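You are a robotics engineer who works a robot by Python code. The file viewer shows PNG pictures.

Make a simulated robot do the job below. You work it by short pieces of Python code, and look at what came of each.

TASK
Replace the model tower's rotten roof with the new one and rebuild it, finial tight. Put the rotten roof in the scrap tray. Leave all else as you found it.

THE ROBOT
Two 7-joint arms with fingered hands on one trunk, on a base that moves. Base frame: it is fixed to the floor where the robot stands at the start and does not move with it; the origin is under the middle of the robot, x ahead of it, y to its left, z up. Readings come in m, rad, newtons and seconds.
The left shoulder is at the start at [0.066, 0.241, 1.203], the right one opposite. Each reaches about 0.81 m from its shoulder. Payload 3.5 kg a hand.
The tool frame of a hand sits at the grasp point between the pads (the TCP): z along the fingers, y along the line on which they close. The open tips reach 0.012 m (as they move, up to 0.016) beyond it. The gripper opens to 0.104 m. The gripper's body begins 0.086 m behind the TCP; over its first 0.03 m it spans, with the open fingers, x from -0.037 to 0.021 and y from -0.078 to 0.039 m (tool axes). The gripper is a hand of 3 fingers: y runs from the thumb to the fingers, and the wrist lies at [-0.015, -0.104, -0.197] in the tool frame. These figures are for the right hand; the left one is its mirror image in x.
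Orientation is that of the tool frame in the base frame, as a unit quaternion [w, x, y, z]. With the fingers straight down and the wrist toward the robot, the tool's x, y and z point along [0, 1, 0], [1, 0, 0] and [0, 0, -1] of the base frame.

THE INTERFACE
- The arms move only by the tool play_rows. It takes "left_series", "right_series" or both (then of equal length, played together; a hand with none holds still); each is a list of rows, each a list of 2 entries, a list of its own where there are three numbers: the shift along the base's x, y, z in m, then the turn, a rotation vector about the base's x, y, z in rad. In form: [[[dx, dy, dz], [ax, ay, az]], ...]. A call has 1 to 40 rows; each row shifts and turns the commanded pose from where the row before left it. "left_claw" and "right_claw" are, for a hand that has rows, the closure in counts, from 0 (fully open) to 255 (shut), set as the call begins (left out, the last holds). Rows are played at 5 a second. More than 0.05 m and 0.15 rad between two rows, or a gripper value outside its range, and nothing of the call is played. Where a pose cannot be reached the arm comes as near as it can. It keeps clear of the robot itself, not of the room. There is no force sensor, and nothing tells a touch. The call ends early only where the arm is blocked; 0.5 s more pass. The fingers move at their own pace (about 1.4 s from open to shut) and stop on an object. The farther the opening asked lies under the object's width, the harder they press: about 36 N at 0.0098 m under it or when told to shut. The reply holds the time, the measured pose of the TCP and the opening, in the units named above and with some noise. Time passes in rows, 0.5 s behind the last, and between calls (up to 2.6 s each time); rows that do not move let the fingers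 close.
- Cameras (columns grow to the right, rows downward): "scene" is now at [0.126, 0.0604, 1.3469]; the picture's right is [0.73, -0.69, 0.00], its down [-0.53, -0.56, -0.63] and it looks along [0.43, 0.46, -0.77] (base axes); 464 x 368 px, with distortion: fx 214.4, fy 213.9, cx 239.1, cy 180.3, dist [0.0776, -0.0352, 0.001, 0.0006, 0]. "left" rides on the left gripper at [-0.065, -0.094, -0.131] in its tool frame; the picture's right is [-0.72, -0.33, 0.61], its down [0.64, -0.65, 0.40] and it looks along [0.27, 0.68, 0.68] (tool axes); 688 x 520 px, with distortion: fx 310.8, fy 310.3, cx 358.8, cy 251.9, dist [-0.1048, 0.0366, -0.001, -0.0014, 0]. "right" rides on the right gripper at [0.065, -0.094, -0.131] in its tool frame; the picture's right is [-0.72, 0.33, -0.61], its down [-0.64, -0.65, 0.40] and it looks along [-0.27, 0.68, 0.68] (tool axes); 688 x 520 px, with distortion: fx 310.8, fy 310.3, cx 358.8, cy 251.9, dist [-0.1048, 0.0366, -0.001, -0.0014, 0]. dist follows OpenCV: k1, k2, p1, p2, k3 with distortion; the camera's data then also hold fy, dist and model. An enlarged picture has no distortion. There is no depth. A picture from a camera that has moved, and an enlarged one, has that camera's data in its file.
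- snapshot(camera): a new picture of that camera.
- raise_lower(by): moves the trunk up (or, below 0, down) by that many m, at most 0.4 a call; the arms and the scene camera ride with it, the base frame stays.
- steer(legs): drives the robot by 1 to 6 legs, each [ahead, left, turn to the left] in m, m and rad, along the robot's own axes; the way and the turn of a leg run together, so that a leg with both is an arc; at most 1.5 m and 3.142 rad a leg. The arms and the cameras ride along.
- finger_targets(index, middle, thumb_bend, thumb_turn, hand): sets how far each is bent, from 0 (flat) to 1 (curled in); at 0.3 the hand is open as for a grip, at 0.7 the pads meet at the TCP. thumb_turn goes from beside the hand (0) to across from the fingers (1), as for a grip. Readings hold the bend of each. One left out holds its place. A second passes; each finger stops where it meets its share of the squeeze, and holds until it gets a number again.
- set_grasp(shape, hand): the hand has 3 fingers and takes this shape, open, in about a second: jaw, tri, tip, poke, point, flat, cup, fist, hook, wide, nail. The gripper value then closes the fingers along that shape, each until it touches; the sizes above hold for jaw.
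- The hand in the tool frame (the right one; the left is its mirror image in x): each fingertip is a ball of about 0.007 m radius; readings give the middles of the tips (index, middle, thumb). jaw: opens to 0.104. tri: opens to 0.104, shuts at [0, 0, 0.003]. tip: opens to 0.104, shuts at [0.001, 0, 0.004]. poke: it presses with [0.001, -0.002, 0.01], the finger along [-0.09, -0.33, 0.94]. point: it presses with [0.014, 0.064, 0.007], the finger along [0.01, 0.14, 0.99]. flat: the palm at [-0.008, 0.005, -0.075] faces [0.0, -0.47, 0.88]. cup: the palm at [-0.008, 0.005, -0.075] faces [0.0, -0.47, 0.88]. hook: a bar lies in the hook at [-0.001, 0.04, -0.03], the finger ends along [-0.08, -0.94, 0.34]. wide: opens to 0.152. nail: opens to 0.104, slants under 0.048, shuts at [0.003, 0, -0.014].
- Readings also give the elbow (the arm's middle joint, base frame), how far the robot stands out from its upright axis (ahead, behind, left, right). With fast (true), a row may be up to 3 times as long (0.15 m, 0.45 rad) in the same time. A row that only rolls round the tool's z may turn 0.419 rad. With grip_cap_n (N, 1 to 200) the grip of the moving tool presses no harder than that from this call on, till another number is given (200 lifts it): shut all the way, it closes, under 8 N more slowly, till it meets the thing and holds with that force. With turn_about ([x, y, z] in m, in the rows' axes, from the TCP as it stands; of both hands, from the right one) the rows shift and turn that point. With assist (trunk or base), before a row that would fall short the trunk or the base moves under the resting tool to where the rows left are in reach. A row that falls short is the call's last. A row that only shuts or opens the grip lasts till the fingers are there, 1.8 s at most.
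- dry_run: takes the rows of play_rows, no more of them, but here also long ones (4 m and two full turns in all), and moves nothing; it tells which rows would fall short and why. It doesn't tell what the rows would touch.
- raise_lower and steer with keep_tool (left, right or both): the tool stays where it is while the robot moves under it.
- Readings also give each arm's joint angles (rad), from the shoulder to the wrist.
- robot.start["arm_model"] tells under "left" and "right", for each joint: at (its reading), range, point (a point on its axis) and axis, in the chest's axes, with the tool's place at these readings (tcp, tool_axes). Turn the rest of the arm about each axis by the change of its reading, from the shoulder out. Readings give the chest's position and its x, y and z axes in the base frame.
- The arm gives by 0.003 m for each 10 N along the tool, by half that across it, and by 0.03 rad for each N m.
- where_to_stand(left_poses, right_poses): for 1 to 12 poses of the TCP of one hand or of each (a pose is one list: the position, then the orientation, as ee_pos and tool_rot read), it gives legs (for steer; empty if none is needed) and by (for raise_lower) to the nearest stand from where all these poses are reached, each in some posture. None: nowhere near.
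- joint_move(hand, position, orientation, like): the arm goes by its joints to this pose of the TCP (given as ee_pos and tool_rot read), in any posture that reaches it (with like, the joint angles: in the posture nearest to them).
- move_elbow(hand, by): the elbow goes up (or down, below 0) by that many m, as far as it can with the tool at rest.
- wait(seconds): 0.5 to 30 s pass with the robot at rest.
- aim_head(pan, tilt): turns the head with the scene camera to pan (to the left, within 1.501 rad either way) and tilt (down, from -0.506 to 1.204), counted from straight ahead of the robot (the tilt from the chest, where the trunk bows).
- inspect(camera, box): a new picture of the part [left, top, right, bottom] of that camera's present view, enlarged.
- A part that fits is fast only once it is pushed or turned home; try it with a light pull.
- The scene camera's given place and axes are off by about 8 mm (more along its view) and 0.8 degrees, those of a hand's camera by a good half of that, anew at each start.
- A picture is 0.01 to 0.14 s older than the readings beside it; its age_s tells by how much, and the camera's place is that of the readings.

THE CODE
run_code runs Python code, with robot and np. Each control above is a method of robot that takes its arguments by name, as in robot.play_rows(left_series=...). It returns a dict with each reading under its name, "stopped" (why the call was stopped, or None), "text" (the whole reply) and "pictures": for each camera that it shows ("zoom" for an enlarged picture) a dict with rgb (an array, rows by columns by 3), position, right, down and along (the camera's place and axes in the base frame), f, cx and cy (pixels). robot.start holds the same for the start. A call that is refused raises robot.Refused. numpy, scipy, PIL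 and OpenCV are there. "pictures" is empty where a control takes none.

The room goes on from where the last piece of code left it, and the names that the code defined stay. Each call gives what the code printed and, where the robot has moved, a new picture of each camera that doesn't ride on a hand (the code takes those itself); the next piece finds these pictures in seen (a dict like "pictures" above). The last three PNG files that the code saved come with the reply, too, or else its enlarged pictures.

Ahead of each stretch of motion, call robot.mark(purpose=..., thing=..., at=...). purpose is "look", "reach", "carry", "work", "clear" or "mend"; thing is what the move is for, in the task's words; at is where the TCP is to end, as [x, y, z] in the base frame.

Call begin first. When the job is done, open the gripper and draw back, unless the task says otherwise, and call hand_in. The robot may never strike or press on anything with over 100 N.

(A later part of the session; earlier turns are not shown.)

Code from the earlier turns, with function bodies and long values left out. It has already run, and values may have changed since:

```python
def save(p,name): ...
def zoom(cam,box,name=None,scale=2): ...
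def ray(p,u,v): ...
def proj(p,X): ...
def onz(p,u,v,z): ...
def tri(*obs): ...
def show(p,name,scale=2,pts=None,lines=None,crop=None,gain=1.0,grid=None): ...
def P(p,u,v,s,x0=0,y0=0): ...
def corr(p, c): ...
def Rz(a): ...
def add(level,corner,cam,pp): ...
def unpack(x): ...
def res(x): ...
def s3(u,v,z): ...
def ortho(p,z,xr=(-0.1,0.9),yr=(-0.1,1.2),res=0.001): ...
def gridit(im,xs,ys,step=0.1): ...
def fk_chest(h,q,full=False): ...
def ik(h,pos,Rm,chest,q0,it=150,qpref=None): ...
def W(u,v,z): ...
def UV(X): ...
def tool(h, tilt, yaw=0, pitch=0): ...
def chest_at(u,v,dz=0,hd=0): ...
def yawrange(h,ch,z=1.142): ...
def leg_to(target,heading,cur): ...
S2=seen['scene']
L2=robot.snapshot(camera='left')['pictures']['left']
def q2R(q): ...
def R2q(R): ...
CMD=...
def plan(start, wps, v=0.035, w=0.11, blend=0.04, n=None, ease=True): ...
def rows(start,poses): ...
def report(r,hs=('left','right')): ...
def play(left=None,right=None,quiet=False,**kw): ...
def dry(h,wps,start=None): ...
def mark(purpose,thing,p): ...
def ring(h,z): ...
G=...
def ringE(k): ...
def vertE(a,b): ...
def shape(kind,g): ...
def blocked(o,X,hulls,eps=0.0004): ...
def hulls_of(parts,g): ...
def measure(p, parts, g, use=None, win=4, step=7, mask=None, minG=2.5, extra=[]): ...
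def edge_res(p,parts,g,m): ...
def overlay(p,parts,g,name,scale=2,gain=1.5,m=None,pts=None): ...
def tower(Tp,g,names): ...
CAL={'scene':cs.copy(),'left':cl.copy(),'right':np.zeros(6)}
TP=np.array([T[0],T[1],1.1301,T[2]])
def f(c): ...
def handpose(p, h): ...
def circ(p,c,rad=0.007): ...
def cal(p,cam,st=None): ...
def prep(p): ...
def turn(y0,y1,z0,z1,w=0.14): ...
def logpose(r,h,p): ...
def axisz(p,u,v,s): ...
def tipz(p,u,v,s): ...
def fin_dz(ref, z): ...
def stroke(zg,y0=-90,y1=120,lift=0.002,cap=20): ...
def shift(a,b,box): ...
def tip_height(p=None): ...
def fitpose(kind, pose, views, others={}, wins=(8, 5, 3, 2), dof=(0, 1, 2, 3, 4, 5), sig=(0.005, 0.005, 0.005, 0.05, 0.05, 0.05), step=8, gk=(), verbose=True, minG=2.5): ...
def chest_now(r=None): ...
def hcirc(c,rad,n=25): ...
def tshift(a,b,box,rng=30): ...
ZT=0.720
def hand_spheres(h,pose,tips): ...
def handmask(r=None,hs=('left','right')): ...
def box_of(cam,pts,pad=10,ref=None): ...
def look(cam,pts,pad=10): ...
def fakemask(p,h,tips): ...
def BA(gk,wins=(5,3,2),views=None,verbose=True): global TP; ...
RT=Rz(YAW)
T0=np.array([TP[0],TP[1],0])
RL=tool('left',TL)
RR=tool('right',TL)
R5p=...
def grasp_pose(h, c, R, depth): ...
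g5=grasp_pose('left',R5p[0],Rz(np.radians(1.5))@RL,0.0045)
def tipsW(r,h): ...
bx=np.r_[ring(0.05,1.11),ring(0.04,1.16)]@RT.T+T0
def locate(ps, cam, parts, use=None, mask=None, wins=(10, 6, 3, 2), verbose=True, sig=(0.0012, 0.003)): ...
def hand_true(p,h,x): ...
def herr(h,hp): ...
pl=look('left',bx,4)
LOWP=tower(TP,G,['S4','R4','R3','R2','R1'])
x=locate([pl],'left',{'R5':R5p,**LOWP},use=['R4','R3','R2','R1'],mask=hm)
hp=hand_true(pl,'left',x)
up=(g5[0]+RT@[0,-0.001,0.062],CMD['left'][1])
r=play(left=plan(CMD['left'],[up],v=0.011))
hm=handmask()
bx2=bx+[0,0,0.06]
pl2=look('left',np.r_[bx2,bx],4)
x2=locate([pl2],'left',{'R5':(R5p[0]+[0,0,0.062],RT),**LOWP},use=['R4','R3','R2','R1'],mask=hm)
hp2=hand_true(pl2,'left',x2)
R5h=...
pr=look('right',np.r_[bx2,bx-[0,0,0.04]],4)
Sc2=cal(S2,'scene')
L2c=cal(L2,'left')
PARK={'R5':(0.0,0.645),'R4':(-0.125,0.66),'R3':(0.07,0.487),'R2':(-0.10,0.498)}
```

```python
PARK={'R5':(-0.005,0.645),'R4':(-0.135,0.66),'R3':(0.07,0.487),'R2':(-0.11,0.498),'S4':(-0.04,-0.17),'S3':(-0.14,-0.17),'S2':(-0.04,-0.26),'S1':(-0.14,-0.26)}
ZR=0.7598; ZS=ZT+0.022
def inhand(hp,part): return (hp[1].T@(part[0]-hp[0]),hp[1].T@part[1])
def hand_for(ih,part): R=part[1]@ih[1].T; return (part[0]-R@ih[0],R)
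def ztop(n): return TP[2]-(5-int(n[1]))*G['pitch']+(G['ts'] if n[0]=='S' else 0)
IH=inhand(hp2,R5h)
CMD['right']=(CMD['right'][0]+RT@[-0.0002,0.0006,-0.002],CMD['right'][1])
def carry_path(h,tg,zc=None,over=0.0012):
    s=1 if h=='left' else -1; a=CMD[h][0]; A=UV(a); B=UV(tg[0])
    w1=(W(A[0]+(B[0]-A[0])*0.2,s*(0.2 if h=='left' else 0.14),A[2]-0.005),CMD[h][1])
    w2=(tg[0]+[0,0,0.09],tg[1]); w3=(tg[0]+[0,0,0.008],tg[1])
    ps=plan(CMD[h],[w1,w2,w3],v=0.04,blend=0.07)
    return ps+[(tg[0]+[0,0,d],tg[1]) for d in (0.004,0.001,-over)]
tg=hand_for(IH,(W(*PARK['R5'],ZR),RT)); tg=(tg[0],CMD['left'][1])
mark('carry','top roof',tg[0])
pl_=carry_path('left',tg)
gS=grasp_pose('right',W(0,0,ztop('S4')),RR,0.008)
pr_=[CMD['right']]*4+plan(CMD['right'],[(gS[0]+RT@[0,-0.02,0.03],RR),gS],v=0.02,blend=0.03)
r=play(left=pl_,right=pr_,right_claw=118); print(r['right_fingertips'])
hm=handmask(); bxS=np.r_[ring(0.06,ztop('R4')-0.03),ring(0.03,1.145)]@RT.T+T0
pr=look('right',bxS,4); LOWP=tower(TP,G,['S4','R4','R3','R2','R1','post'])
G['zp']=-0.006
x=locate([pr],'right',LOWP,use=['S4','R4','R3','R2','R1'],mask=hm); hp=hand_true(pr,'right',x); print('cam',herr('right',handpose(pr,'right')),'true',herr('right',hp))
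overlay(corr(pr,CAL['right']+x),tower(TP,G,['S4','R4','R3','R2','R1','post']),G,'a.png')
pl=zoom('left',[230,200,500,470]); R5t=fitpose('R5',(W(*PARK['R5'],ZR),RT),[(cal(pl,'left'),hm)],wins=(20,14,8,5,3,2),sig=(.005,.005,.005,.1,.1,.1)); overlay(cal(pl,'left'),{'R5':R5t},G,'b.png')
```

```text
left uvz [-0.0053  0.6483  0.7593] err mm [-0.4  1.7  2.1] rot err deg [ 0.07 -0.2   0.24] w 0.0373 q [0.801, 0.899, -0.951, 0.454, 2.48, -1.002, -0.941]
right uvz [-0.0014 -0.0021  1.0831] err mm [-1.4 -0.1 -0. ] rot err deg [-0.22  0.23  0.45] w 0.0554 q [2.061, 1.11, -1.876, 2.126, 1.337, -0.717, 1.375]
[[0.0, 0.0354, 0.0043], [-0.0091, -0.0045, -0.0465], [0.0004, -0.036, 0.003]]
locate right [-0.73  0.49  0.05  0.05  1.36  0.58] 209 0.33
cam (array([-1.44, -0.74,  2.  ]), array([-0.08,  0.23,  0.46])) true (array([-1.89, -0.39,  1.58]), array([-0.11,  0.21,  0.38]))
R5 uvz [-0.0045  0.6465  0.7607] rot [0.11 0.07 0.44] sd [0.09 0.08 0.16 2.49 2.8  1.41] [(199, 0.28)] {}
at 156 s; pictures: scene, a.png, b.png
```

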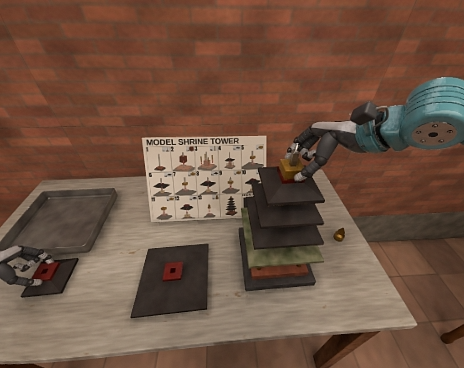

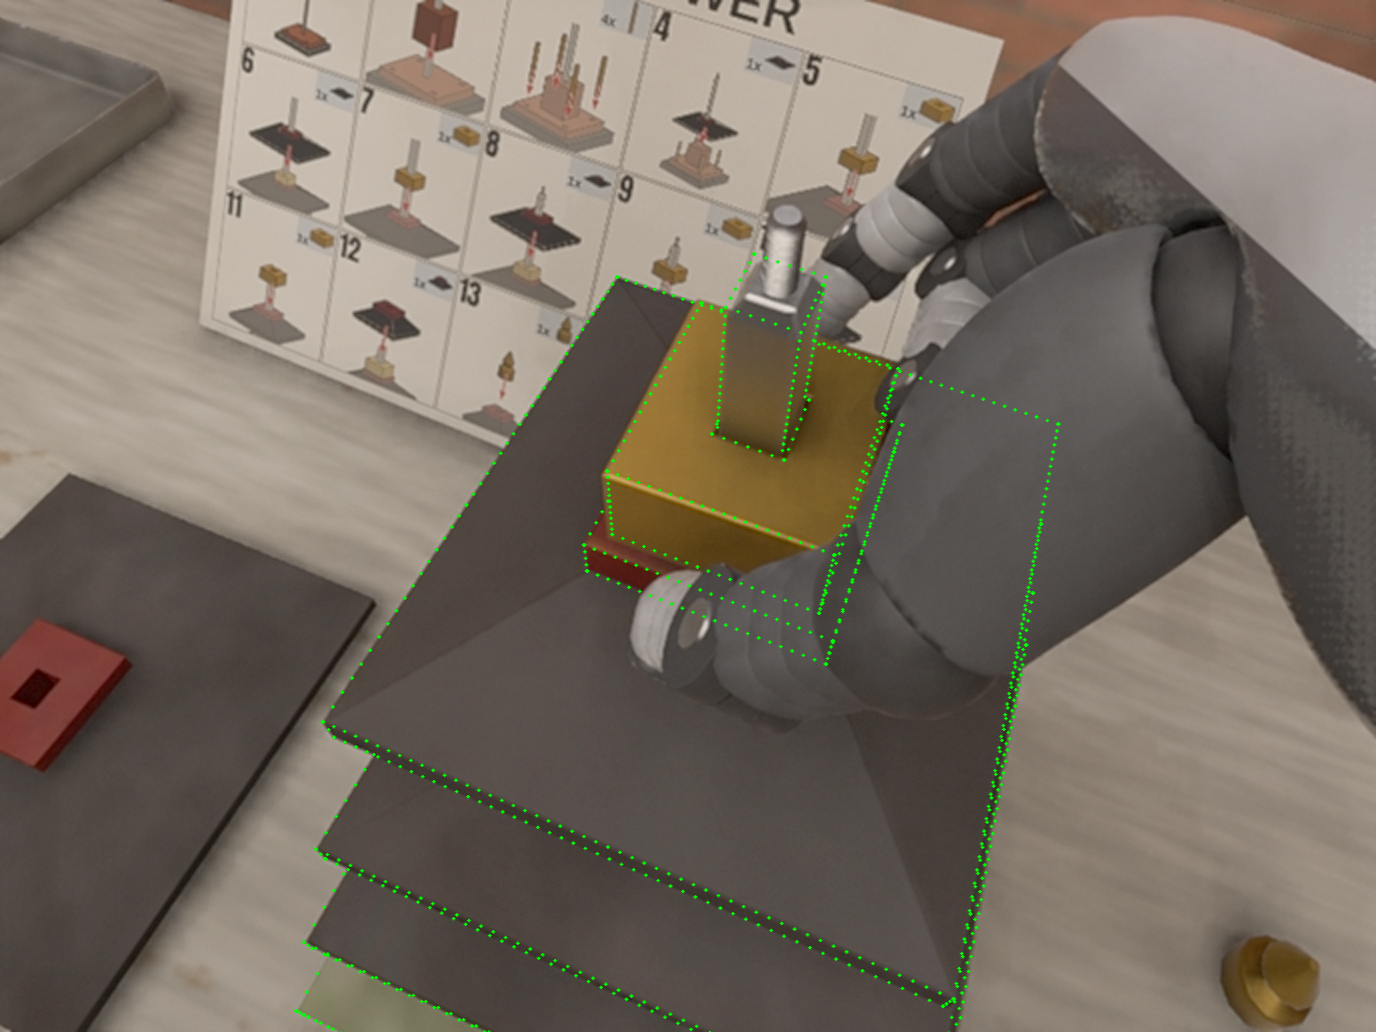

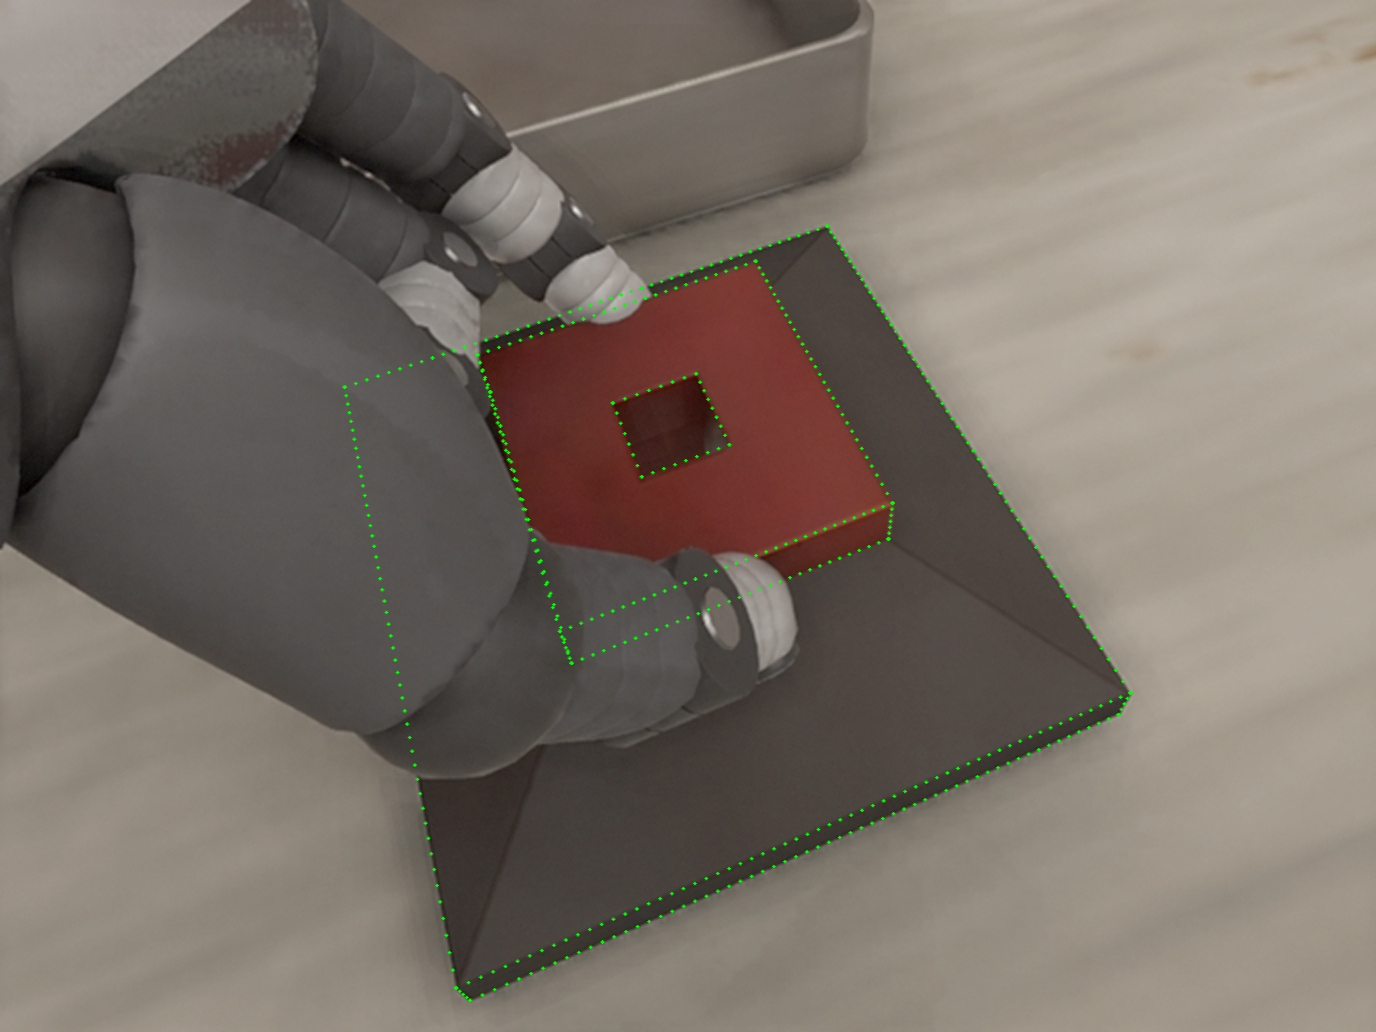

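```python
PLACED={'R5':R5t}
def resync(h,hp,rot=True):
    CMD[h]=(hp[0].copy(),hp[1].copy() if rot else CMD[h][1])
def back_path(h,zw):
    # from the table up to the waiting place beside the tower
    a,R=CMD[h]; s=1 if h=='left' else -1; Rw=RL if h=='left' else RR; A=UV(a)
    wps=[(a+RT@[0,0.005*s,0.06],R)]
    if h=='left': wps+=[(W(A[0]*0.5,0.34,max(zw-0.02,0.9)),Rw),(W(-0.02,0.17,zw),Rw)]
    else: wps+=[(W(-0.02,-0.18,zw),Rw)]
    return plan(CMD[h],wps,v=0.04,blend=0.06)
resync('right',hp)
mark('reach','spacer',gS[0])
r=play(right=[gS],left=[CMD['left']],left_claw=92,quiet=True)
r=play(right=[gS],right_claw=255,grip_cap_n=15); print(r['right_fingertips'])
mark('carry','spacer',W(*PARK['S4'],ZS-0.005))
up=(W(0,-0.002,1.168),RR)
r=play(right=plan(CMD['right'],[up],v=0.011),left=back_path('left',1.12)); print(r['right_fingertips'])
hm=handmask(); pr=look('right',np.r_[ring(0.06,ztop('R4')-0.03),ring(0.035,1.18)]@RT.T+T0,4)
LOWP=tower(TP,G,['R4','S3','R3','R2','R1','post']); S0=(W(0,0,1.173),RT)
x=locate([pr],'right',{**LOWP,'S4':S0},use=['R4','R3','R2','R1'],mask=hm); hp=hand_true(pr,'right',x); print('cam',herr('right',handpose(pr,'right')),'true',herr('right',hp))
Sh=fitpose('S4',S0,[(corr(pr,CAL['right']+x),hm)],others=LOWP,wins=(20,14,8,5,3,2),sig=(.005,.005,.005,.1,.1,.1))
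overlay(corr(pr,CAL['right']+x),{**LOWP,'S4':Sh},G,'a.png')
pl=look('left',np.r_[ring(0.03,ztop('R4')-0.01),ring(0.035,1.18)]@RT.T+T0,4); overlay(cal(pl,'left'),{**LOWP,'S4':Sh},G,'b.png')
```

```text
right uvz [ 0.0012 -0.0031  1.0828] err mm [ 1.2 -1.1 -0.3] rot err deg [-0.25  0.2   0.01] w 0.0397 q [2.056, 1.105, -1.876, 2.121, 1.323, -0.716, 1.389]
[[0.0002, 0.0254, 0.0039], [-0.0091, -0.0046, -0.0495], [0.0003, -0.0271, 0.0021]]
left uvz [-0.0199  0.1722  1.1215] err mm [0.1 2.2 1.5] rot err deg [ 0.21  0.04 -0.07] w 0.0679 q [1.513, 0.625, -1.101, 2.133, 1.025, -1.344, 1.639]
right uvz [ 0.0038 -0.0005  1.1683] err mm [3.8 1.5 0.3] rot err deg [-0.05 -0.02 -0.23] w 0.036 q [2.178, 1.073, -1.742, 2.039, 1.576, -0.885, 1.274]
[[0.0014, 0.0243, 0.0039], [-0.0081, -0.003, -0.0588], [0.0003, -0.0271, 0.0021]]
locate right [ 0.06  0.65  0.05 -0.4  -0.14  1.21] 242 0.34
cam (array([ 3.02,  0.95, -0.09]), array([ 0.14, -0.06, -0.02])) true (array([ 2.58,  0.75, -0.62]), array([ 0.19, -0.02, -0.07]))
S4 uvz [-0.0011  0.0005  1.178 ] rot [ 1.21 -0.66  1.11] sd [ 0.38  0.2   0.65 15.64  9.4   8.25] [(63, 0.22)] {}
at 163 s; pictures: scene, a.png, b.png
```

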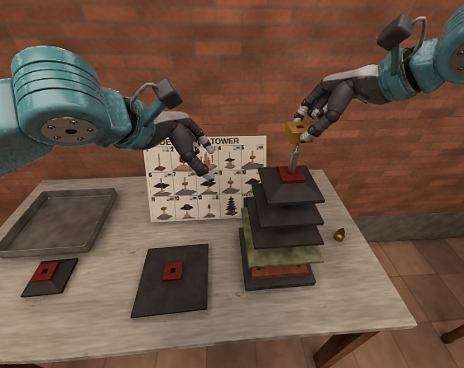

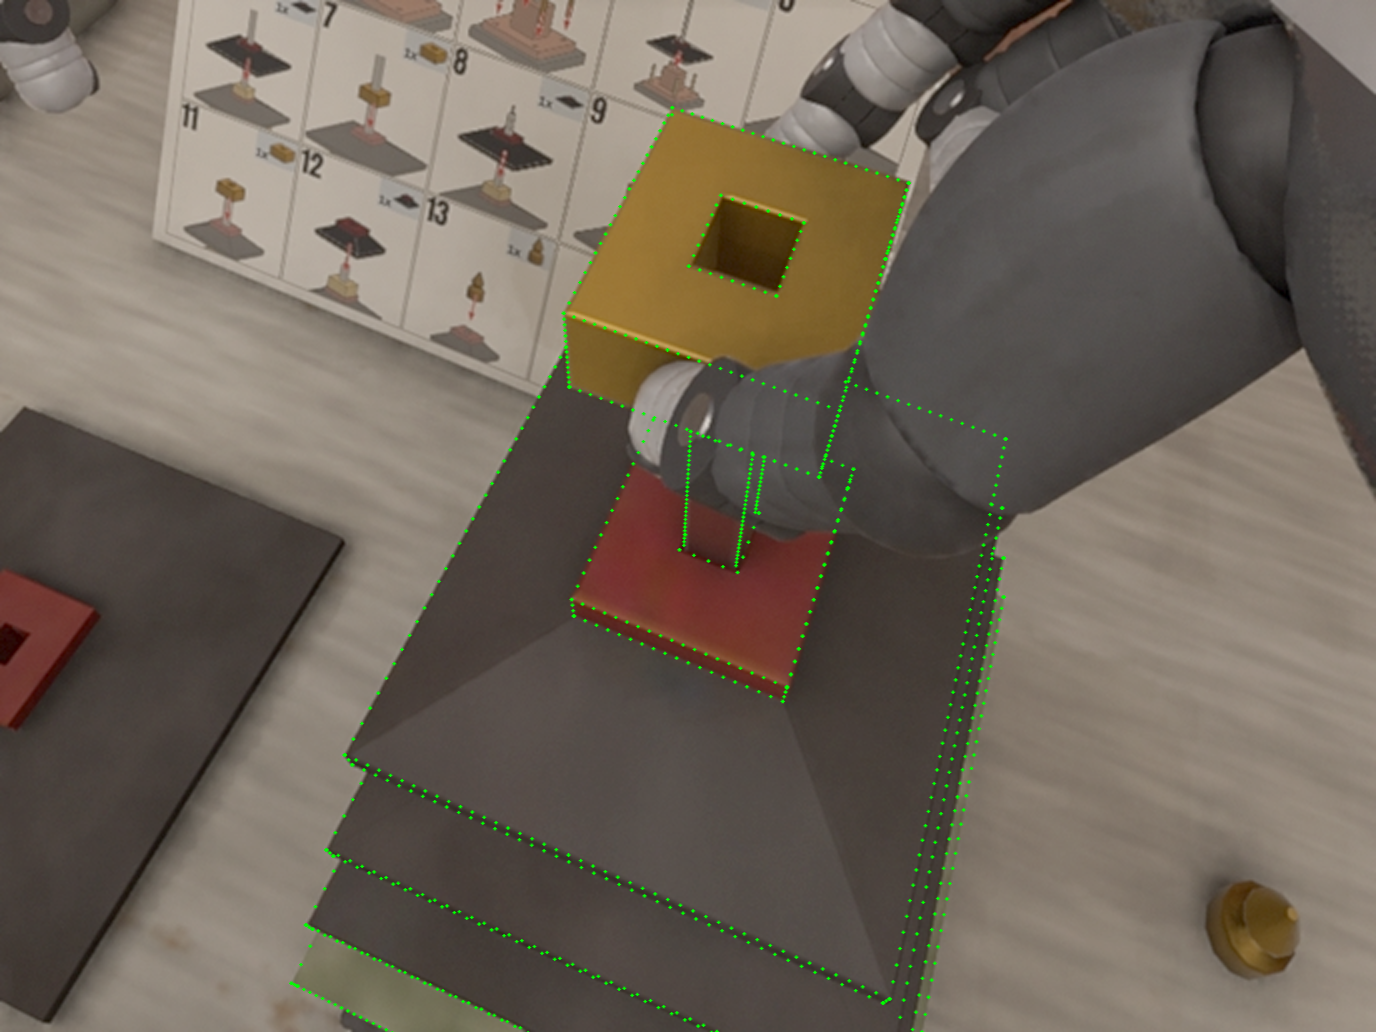

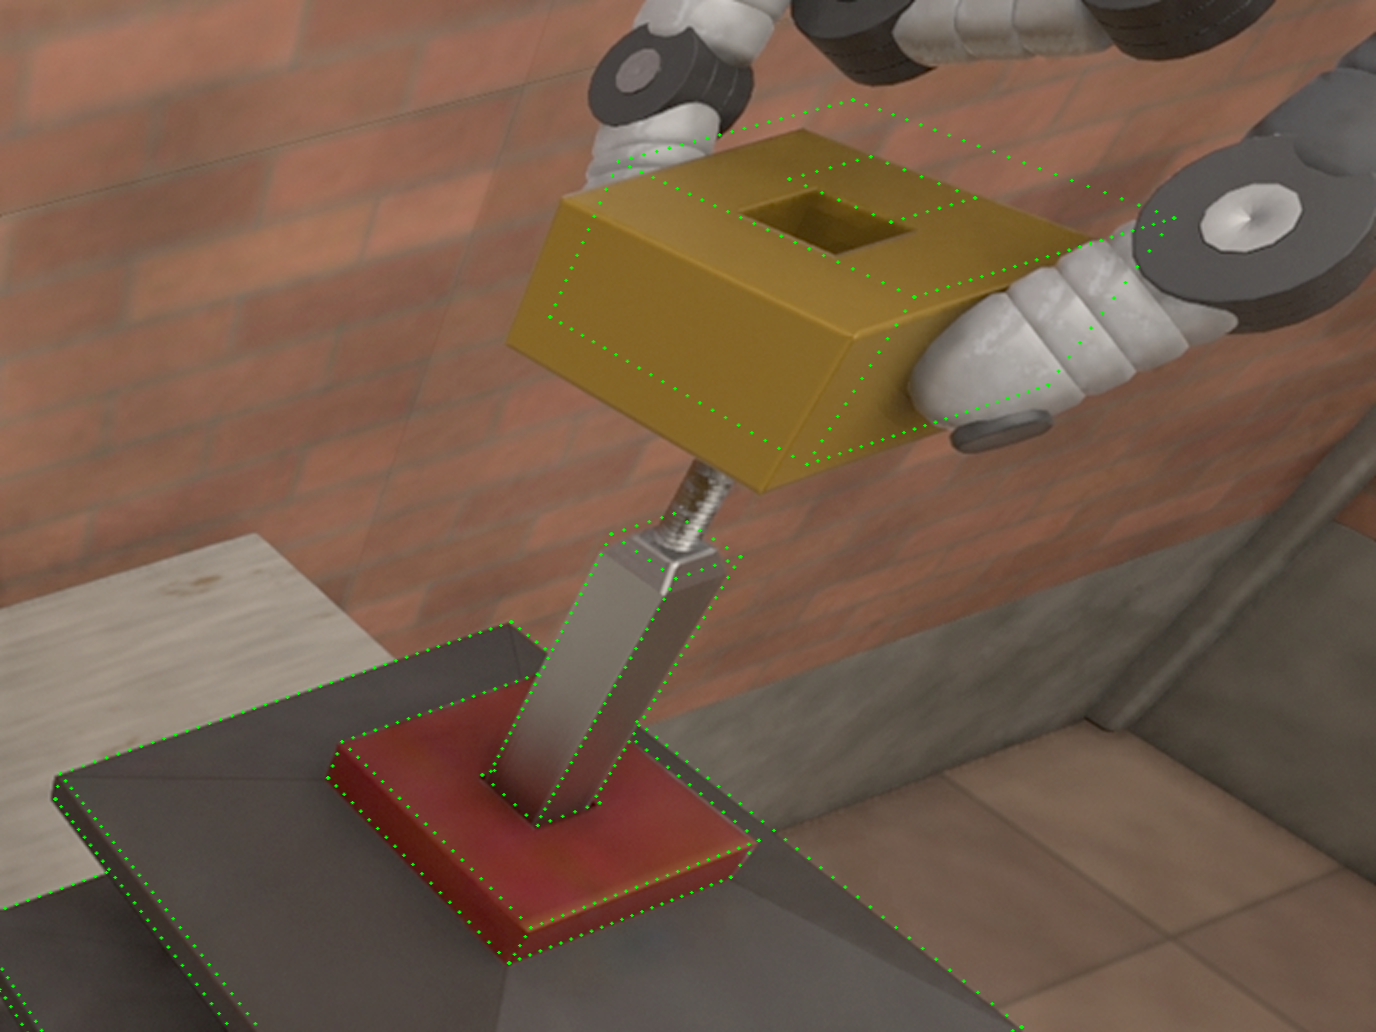

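```python
CMD['right']=(CMD['right'][0]+RT@[0.0013,0,-0.0003],CMD['right'][1]); CMD['left']=(CMD['left'][0]+RT@[0.0001,0.0012,0.0009],CMD['left'][1])
plw=look('left',np.r_[ring(0.09,0.86),ring(0.06,1.07),ring(0.035,1.18)]@RT.T+T0,4)
xl=locate([pl,plw],'left',{**LOWP,'S4':S0},use=['R4','R3','R2','R1'],mask=hm); print('left true',herr('left',hand_true(pl,'left',xl)))
plc=corr(pl,CAL['left']+xl); prc=corr(pr,CAL['right']+x)
Xc=tri(P(plc,828,222,2),P(prc,749,246,2)); print(UV(Xc[0]),Xc[1])
G['hs']=0.021
Sh,g=fitpose('S4',(Xc[0],RT),[(prc,hm),(plc,hm)],others=LOWP,wins=(14,8,5,3,2),sig=(.005,.005,.005,.1,.1,.1),gk=('hs','ts','hh')); 
G.update({k:g[k] for k in ('hs','ts')})
Pp,g2=fitpose('post',LOWP['post'],[(prc,hm),(plc,hm)],others={**LOWP,'S4':Sh},wins=(5,3,2),dof=(0,1,5),gk=('hp',))
overlay(plc,{**LOWP,'S4':Sh},G,'b.png')
```

```text
locate left [ 1.03 -0.99  0.78 -1.25 -0.17  1.98] 480 0.24
left true (array([-0.71, -0.53, -0.24]), array([ 0.23,  0.1 , -0.14]))
[0.002  0.001  1.1727] [3.243406914575979e-05, 3.2434069145842347e-05]
S4 uvz [0.0025 0.0013 1.1726] rot [0.29 0.08 1.4 ] sd [0.1  0.1  0.07 3.09 3.8  3.72 0.09 0.1  0.1 ] [(59, 0.29), (97, 0.18)] {'hs': np.float64(0.02102), 'ts': np.float64(0.02148), 'hh': np.float64(0.00671)}
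post uvz [ 0.0002 -0.0001  1.122 ] rot [0. 0. 1.] sd [ 0.11  0.16 14.91  0.06] [(12, 0.25), (41, 0.21)] {'hp': np.float64(0.00603)}
at 163 s; pictures: b.png
```

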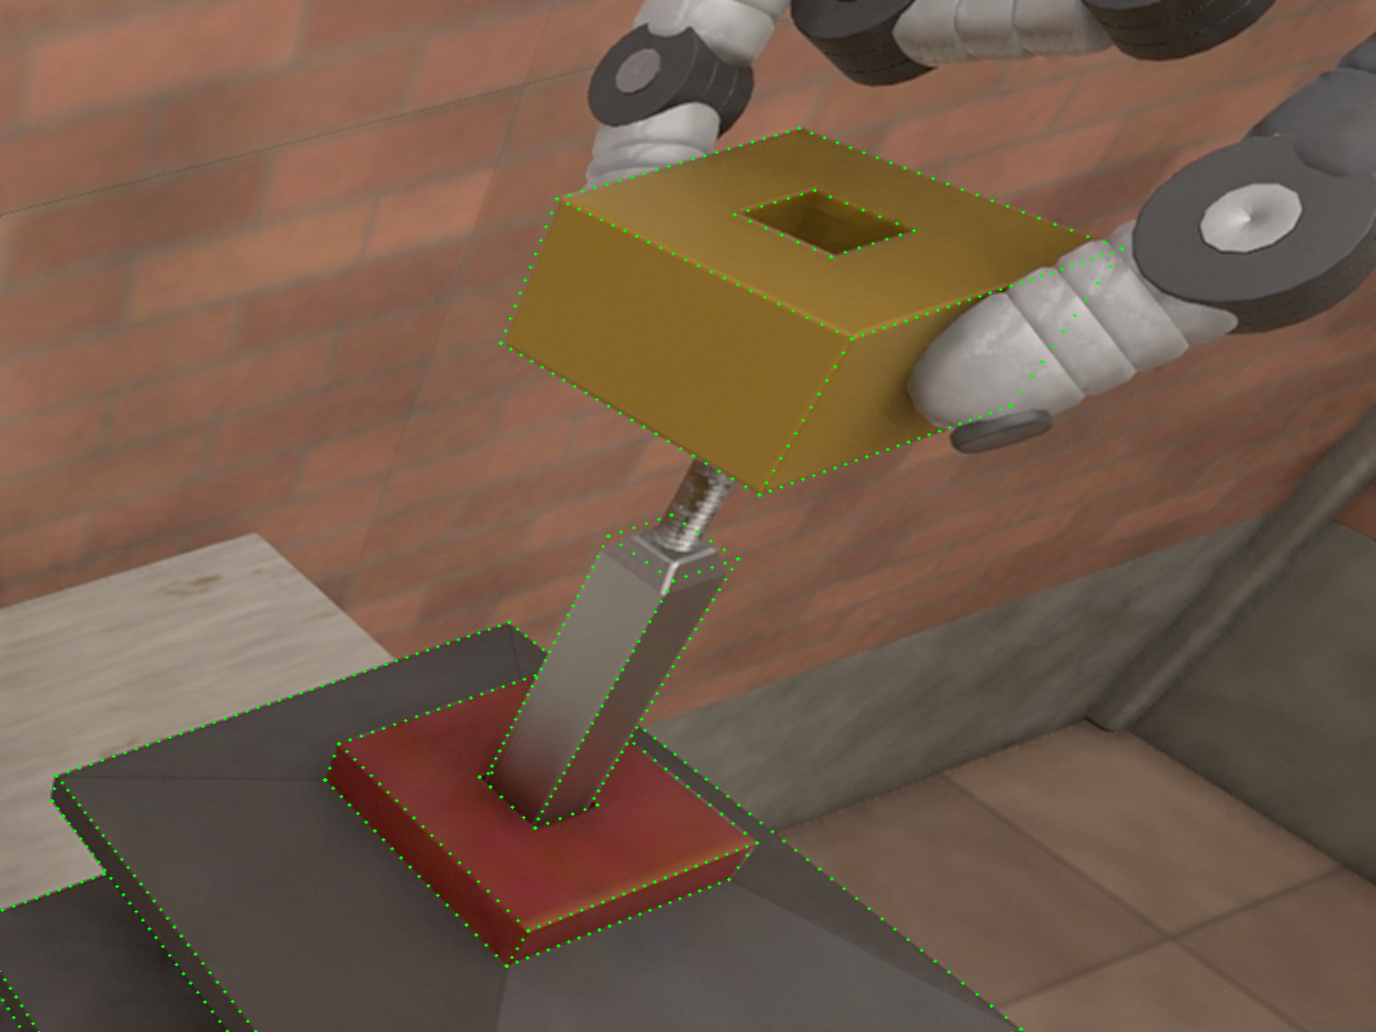

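```python
G['ts']=0.0217; ZS=ZT+G['ts']
PARK.update({'S4':(-0.055,-0.26),'S3':(-0.155,-0.26),'S2':(-0.055,-0.17),'S1':(-0.155,-0.17)})
DEPTH={'R5':0.0045,'R4':0.0042,'R3':0.004,'R2':0.0037,'R1':0.0035}
ORDER=['R1','S1','R2','S2','R3','S3','R4','S4','R5']
RH={'left':RL,'right':RR}
def below(n,incl=False): 
    k=ORDER.index(n); return ORDER[:k+(1 if incl else 0)]+['post','plinth']
TWR={}   # measured poses of parts on the tower that differ from nominal
def tw(names):
    d=tower(TP,G,names); d.update({k:v for k,v in TWR.items() if k in d}); return d
def RB(pts): return np.array(pts)@RT.T+T0
def hw(n): return G['h'+n[1]] if n[0]=='R' else G['hs']
def set_down_and_reach(h,n,IH,o,m):
    # hand h sets part n on the table; the other hand o goes to the grasp of part m on the tower
    tg=hand_for(IH,(W(*PARK[n],ZR if n[0]=='R' else ZS),RT)); tg=(tg[0],CMD[h][1])
    mark('carry','roof' if n[0]=='R' else 'spacer',tg[0])
    a={h:carry_path(h,tg)}
    g=grasp_pose(o,W(0,0,ztop(m)),RH[o],DEPTH.get(m,0.008)); s=1 if o=='left' else -1
    a[o]=[CMD[o]]*4+plan(CMD[o],[(g[0]+RT@[0,0.02*s,0.035],g[1]),g],v=0.024,blend=0.03)
    r=play(**a); hm=handmask()
    P_=tw(below(m,True)); p=look(o,RB(np.r_[ring(0.07,ztop(m)-0.04),ring(0.035,ztop(m)+0.03)]),4)
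    x=locate([p],o,P_,mask=hm); hp=hand_true(p,o,x); e=herr(o,hp); print(o,'true err',e)
    overlay(corr(p,CAL[o]+x),P_,G,'a.png')
    top=W(*PARK[n],ZR if n[0]=='R' else ZS)
    p2=look(h,np.r_[ring(hw(n)+0.01,-0.04),ring(0.03,0.01)]@RT.T+top,4)
    PLACED[n]=fitpose(n,(top,RT),[(cal(p2,h),hm)],wins=(20,14,8,5,3,2),sig=(.005,.005,.005,.1,.1,.1)); overlay(cal(p2,h),{n:PLACED[n]},G,'b.png')
    return g,e[0]/1000
IH=inhand(hp,Sh)
g,e=set_down_and_reach('right','S4',IH,'left','R4')
```

```text
left uvz [0.0004 0.0017 1.0655] err mm [ 0.4 -0.3  0.6] rot err deg [ 0.03  0.05 -0.14] w 0.0679 q [1.504, 0.099, -1.314, 1.703, 0.737, -1.283, 1.777]
right uvz [-0.0548 -0.2614  0.7359] err mm [0.1 1.2 0.6] rot err deg [-0.03 -0.05 -0.14] w 0.036 q [0.525, 1.155, -1.077, 1.173, 2.759, -0.511, -0.955]
locate left [ 0.8  -0.46  1.24 -1.08  0.89 -0.23] 299 0.32
left true err (array([ 0.45, -0.74,  0.24]), array([ 0.15,  0.05, -0.17]))
S4 uvz [-0.0543 -0.2569  0.7409] rot [-0.41  0.25  1.38] sd [0.2  0.1  0.33 7.46 4.18 4.18] [(102, 0.28)] {}
at 167 s; pictures: scene, a.png, b.png
```

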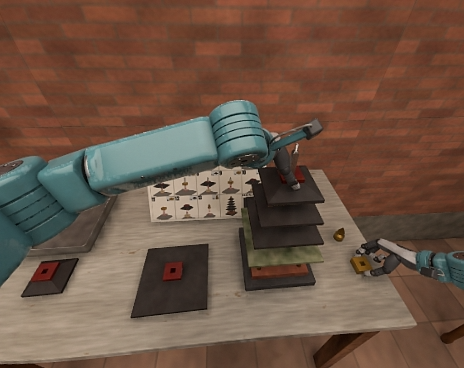

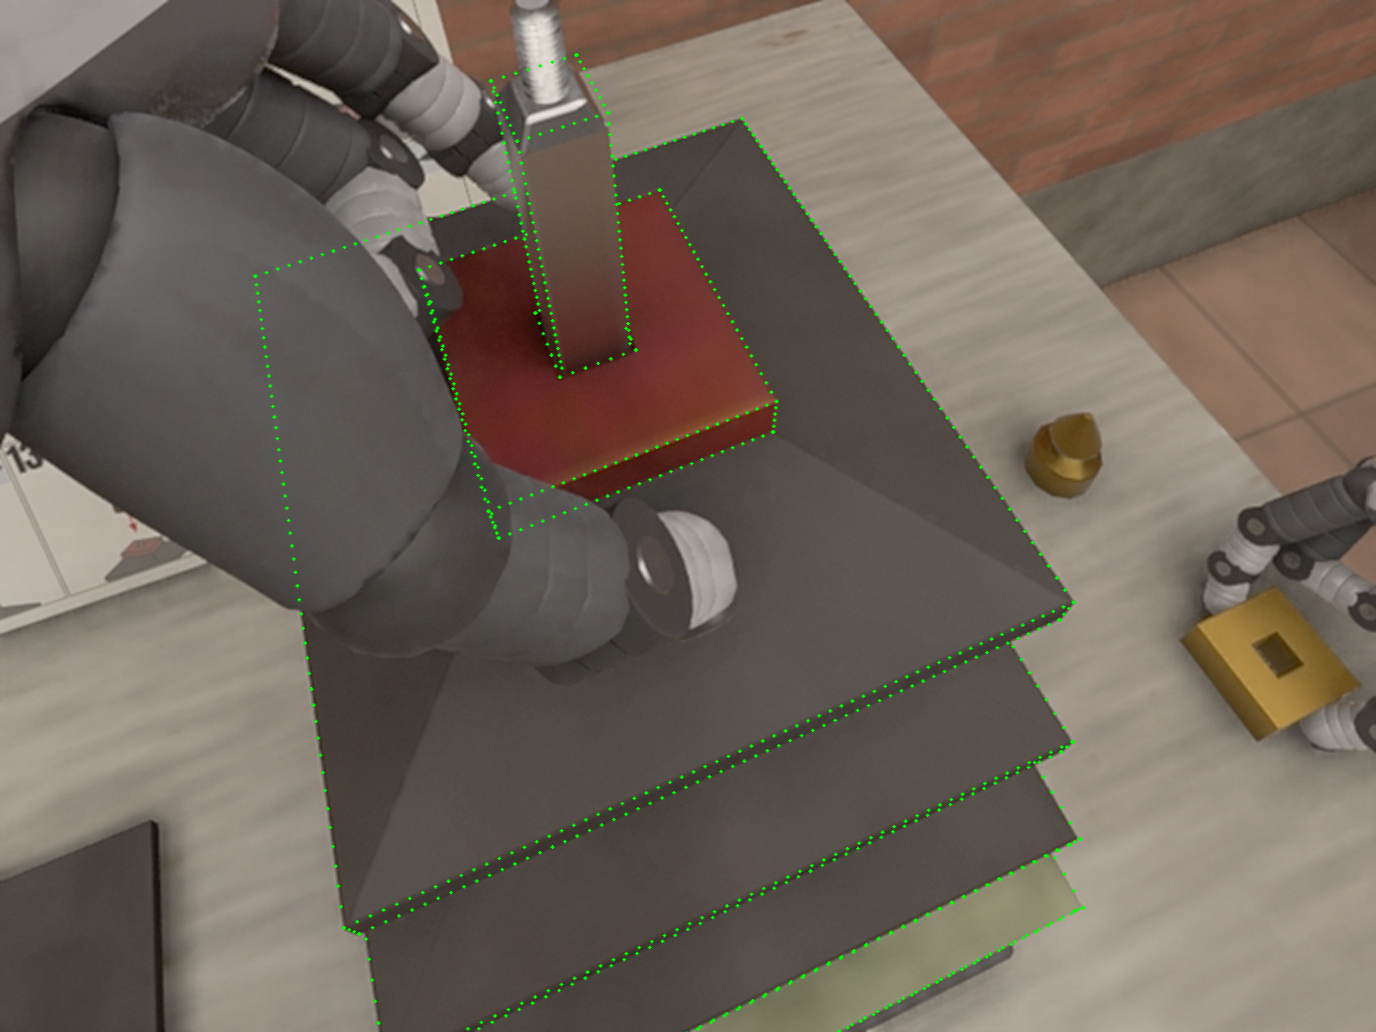

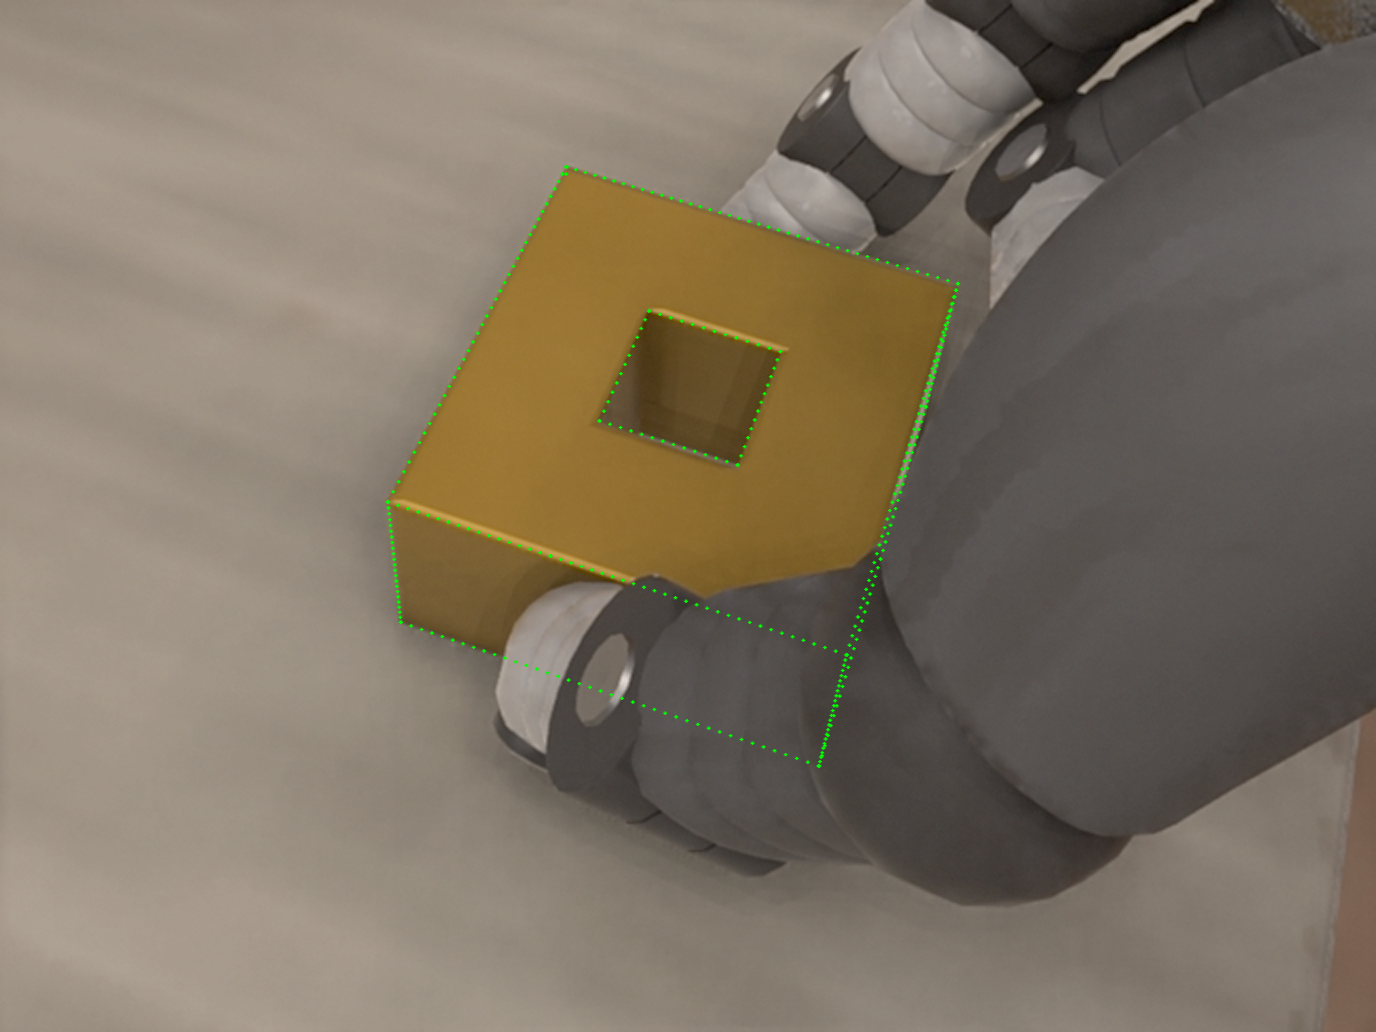

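```python
OPEN={'left':92,'right':118}; CAP={'left':25,'right':15}
def grip(h,m,g,e,o=None,cap=None):
    mark('reach','roof' if m[0]=='R' else 'spacer',g[0])
    tg=(g[0]-RT@e,g[1]) if np.abs(e).max()>0.0011 else g
    if o:
        r=play(**{h:[tg],o:[CMD[o]],o+'_claw':OPEN[o]},quiet=True)
    elif tg is not g: r=play(**{h:[tg]},quiet=True)
    r=play(**{h:[tg],h+'_claw':255},grip_cap_n=cap or CAP[h]); print(r[h+'_fingertips'])
    return r
def inspect_held(h,m,guess,names,fn='a.png',fn2='b.png',both=True):
    o='left' if h=='right' else 'right'; hm=handmask(); P_=tw(names); zt=max(ztop(n) for n in names if n[0] in 'RS') if any(n[0] in 'RS' for n in names) else 0.85
    pts=np.r_[ring(hw(m)+0.005,-0.04),ring(0.03,0.01)]@RT.T+guess[0]
    p=look(h,pts,4); 
    part=fitpose(m,guess,[(cal(p,h),hm)],others=P_,wins=(20,14,8,5,3,2),sig=(.005,.005,.005,.1,.1,.1))
    ih=inhand(handpose(p,h),part); overlay(cal(p,h),{**P_,m:part},G,fn)
    if both:
        p2=look(o,np.r_[pts,RB(ring(0.09,zt-0.04))],4); overlay(cal(p2,o),{**P_,m:part},G,fn2)
    print('in hand',np.round(1000*RT.T@RH[h]@ih[0],1))
    return ih,part
def lift(h,m,o=None,zw=1.1,v=0.013,off=(0,0,0)):
    a,R=CMD[h]; zt=(1.189 if m[0]=='R' else 1.171); dz=zt-ztop(m)
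    g=grasp_pose(h,W(0,0,ztop(m)),RH[h],DEPTH.get(m,0.008)); up=(g[0]+[0,0,dz]+RT@off,R)
    mark('carry','roof' if m[0]=='R' else 'spacer',W(*PARK.get(m,(0.2,0.7)),ZR))
    ps=plan(CMD[h],[up],v=v); 
    # settle onto the post's axis within the first rows
    d0=(CMD[h][0]-g[0]-RT@off)*[1,1,0]; ps=[(np.r_[(g[0]+RT@off)[:2],p[2]]+d0*max(0,1-(i+1)/3),R_) for i,(p,R_) in enumerate(ps)]
    a={h:ps}
    if o: a[o]=back_path(o,zw)
    r=play(**a); print(r[h+'_fingertips'])
    return inspect_held(h,m,(W(0,0,zt),RT),below(m))
grip('left','R4',g,e,'right')
IH,part=lift('left','R4','right',1.08)
```

```text
left uvz [0.0019 0.0048 1.0637] err mm [ 1.9  2.8 -1.2] rot err deg [0.23 0.32 0.28] w 0.0414 q [1.504, 0.101, -1.314, 1.703, 0.74, -1.286, 1.777]
[[-0.0078, 0.0253, 0.0046], [0.009, -0.0041, -0.0534], [0.0007, -0.03, 0.0035]]
left uvz [0.0009 0.0034 1.1889] err mm [0.9 1.4 1.2] rot err deg [ 0.21  0.04 -0.07] w 0.0377 q [1.719, 0.038, -1.136, 1.597, 0.956, -1.429, 1.674]
right uvz [-0.0194 -0.1798  1.0822] err mm [0.6 0.2 2.2] rot err deg [ 0.07  0.07 -0.27] w 0.0558 q [0.967, 1.508, -0.71, 1.923, 1.82, -0.881, 0.538]
[[-0.0012, 0.0261, 0.0049], [0.0087, -0.0035, -0.0575], [-0.0008, -0.0296, 0.0034]]
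R4 uvz [-0.0009  0.0009  1.19  ] rot [-0.35  0.47  0.29] sd [0.08 0.07 0.13 1.98 2.25 1.08] [(228, 0.26)] {}
in hand [-1.6 -2.5  2.4]
at 173 s; pictures: scene, a.png, b.png
```

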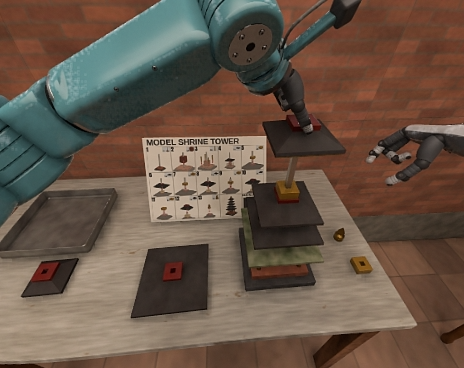

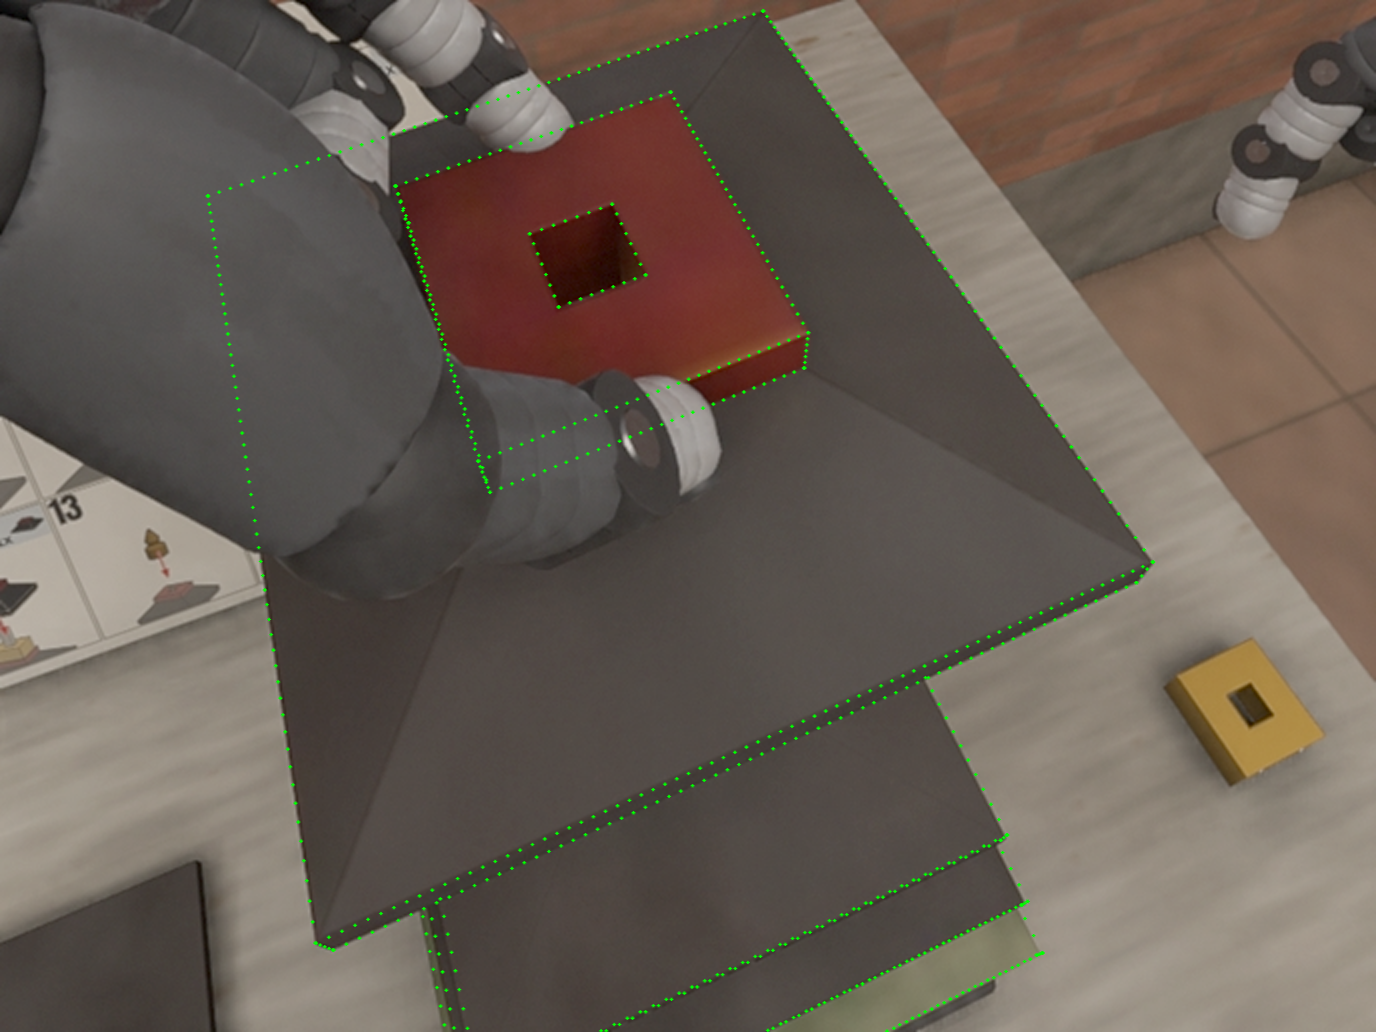

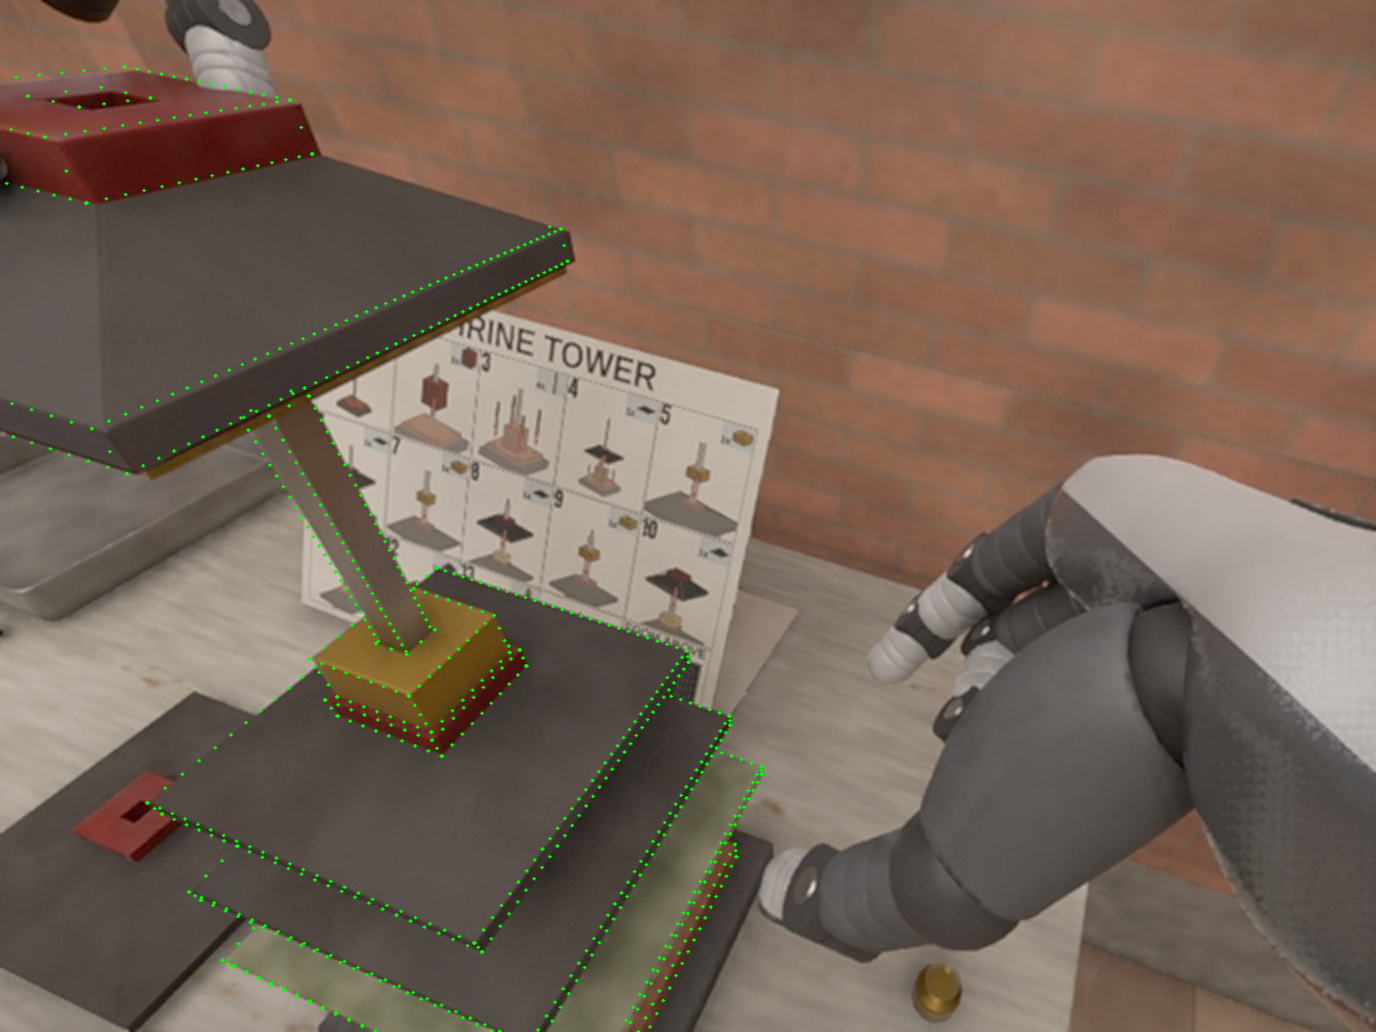

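```python
g,e=set_down_and_reach('left','R4',IH,'right','S3')
```

```text
left uvz [-0.1315  0.6638  0.7592] err mm [1.9 1.3 3. ] rot err deg [ 0.19 -0.11 -0.02] w 0.0378 q [-0.01, 0.771, 0.396, 1.054, 1.677, -1.215, -0.714]
right uvz [ 0.0006 -0.0009  1.021 ] err mm [ 0.6  1.1 -0.1] rot err deg [ 0.21 -0.18 -0.09] w 0.0558 q [1.012, 1.012, -0.853, 2.124, 1.059, -1.021, 1.208]
locate right [ 0.77 -0.16  0.31  1.45 -1.64 -1.12] 268 0.18
right true err (array([ 0.58,  1.12, -0.12]), array([ 0.16, -0.02, -0.  ]))
R4 uvz [-0.1333  0.6612  0.7611] rot [ 0.06 -0.01 -0.81] sd [0.07 0.08 0.13 2.19 2.19 1.03] [(221, 0.15)] {}
at 179 s; pictures: scene, a.png, b.png
```

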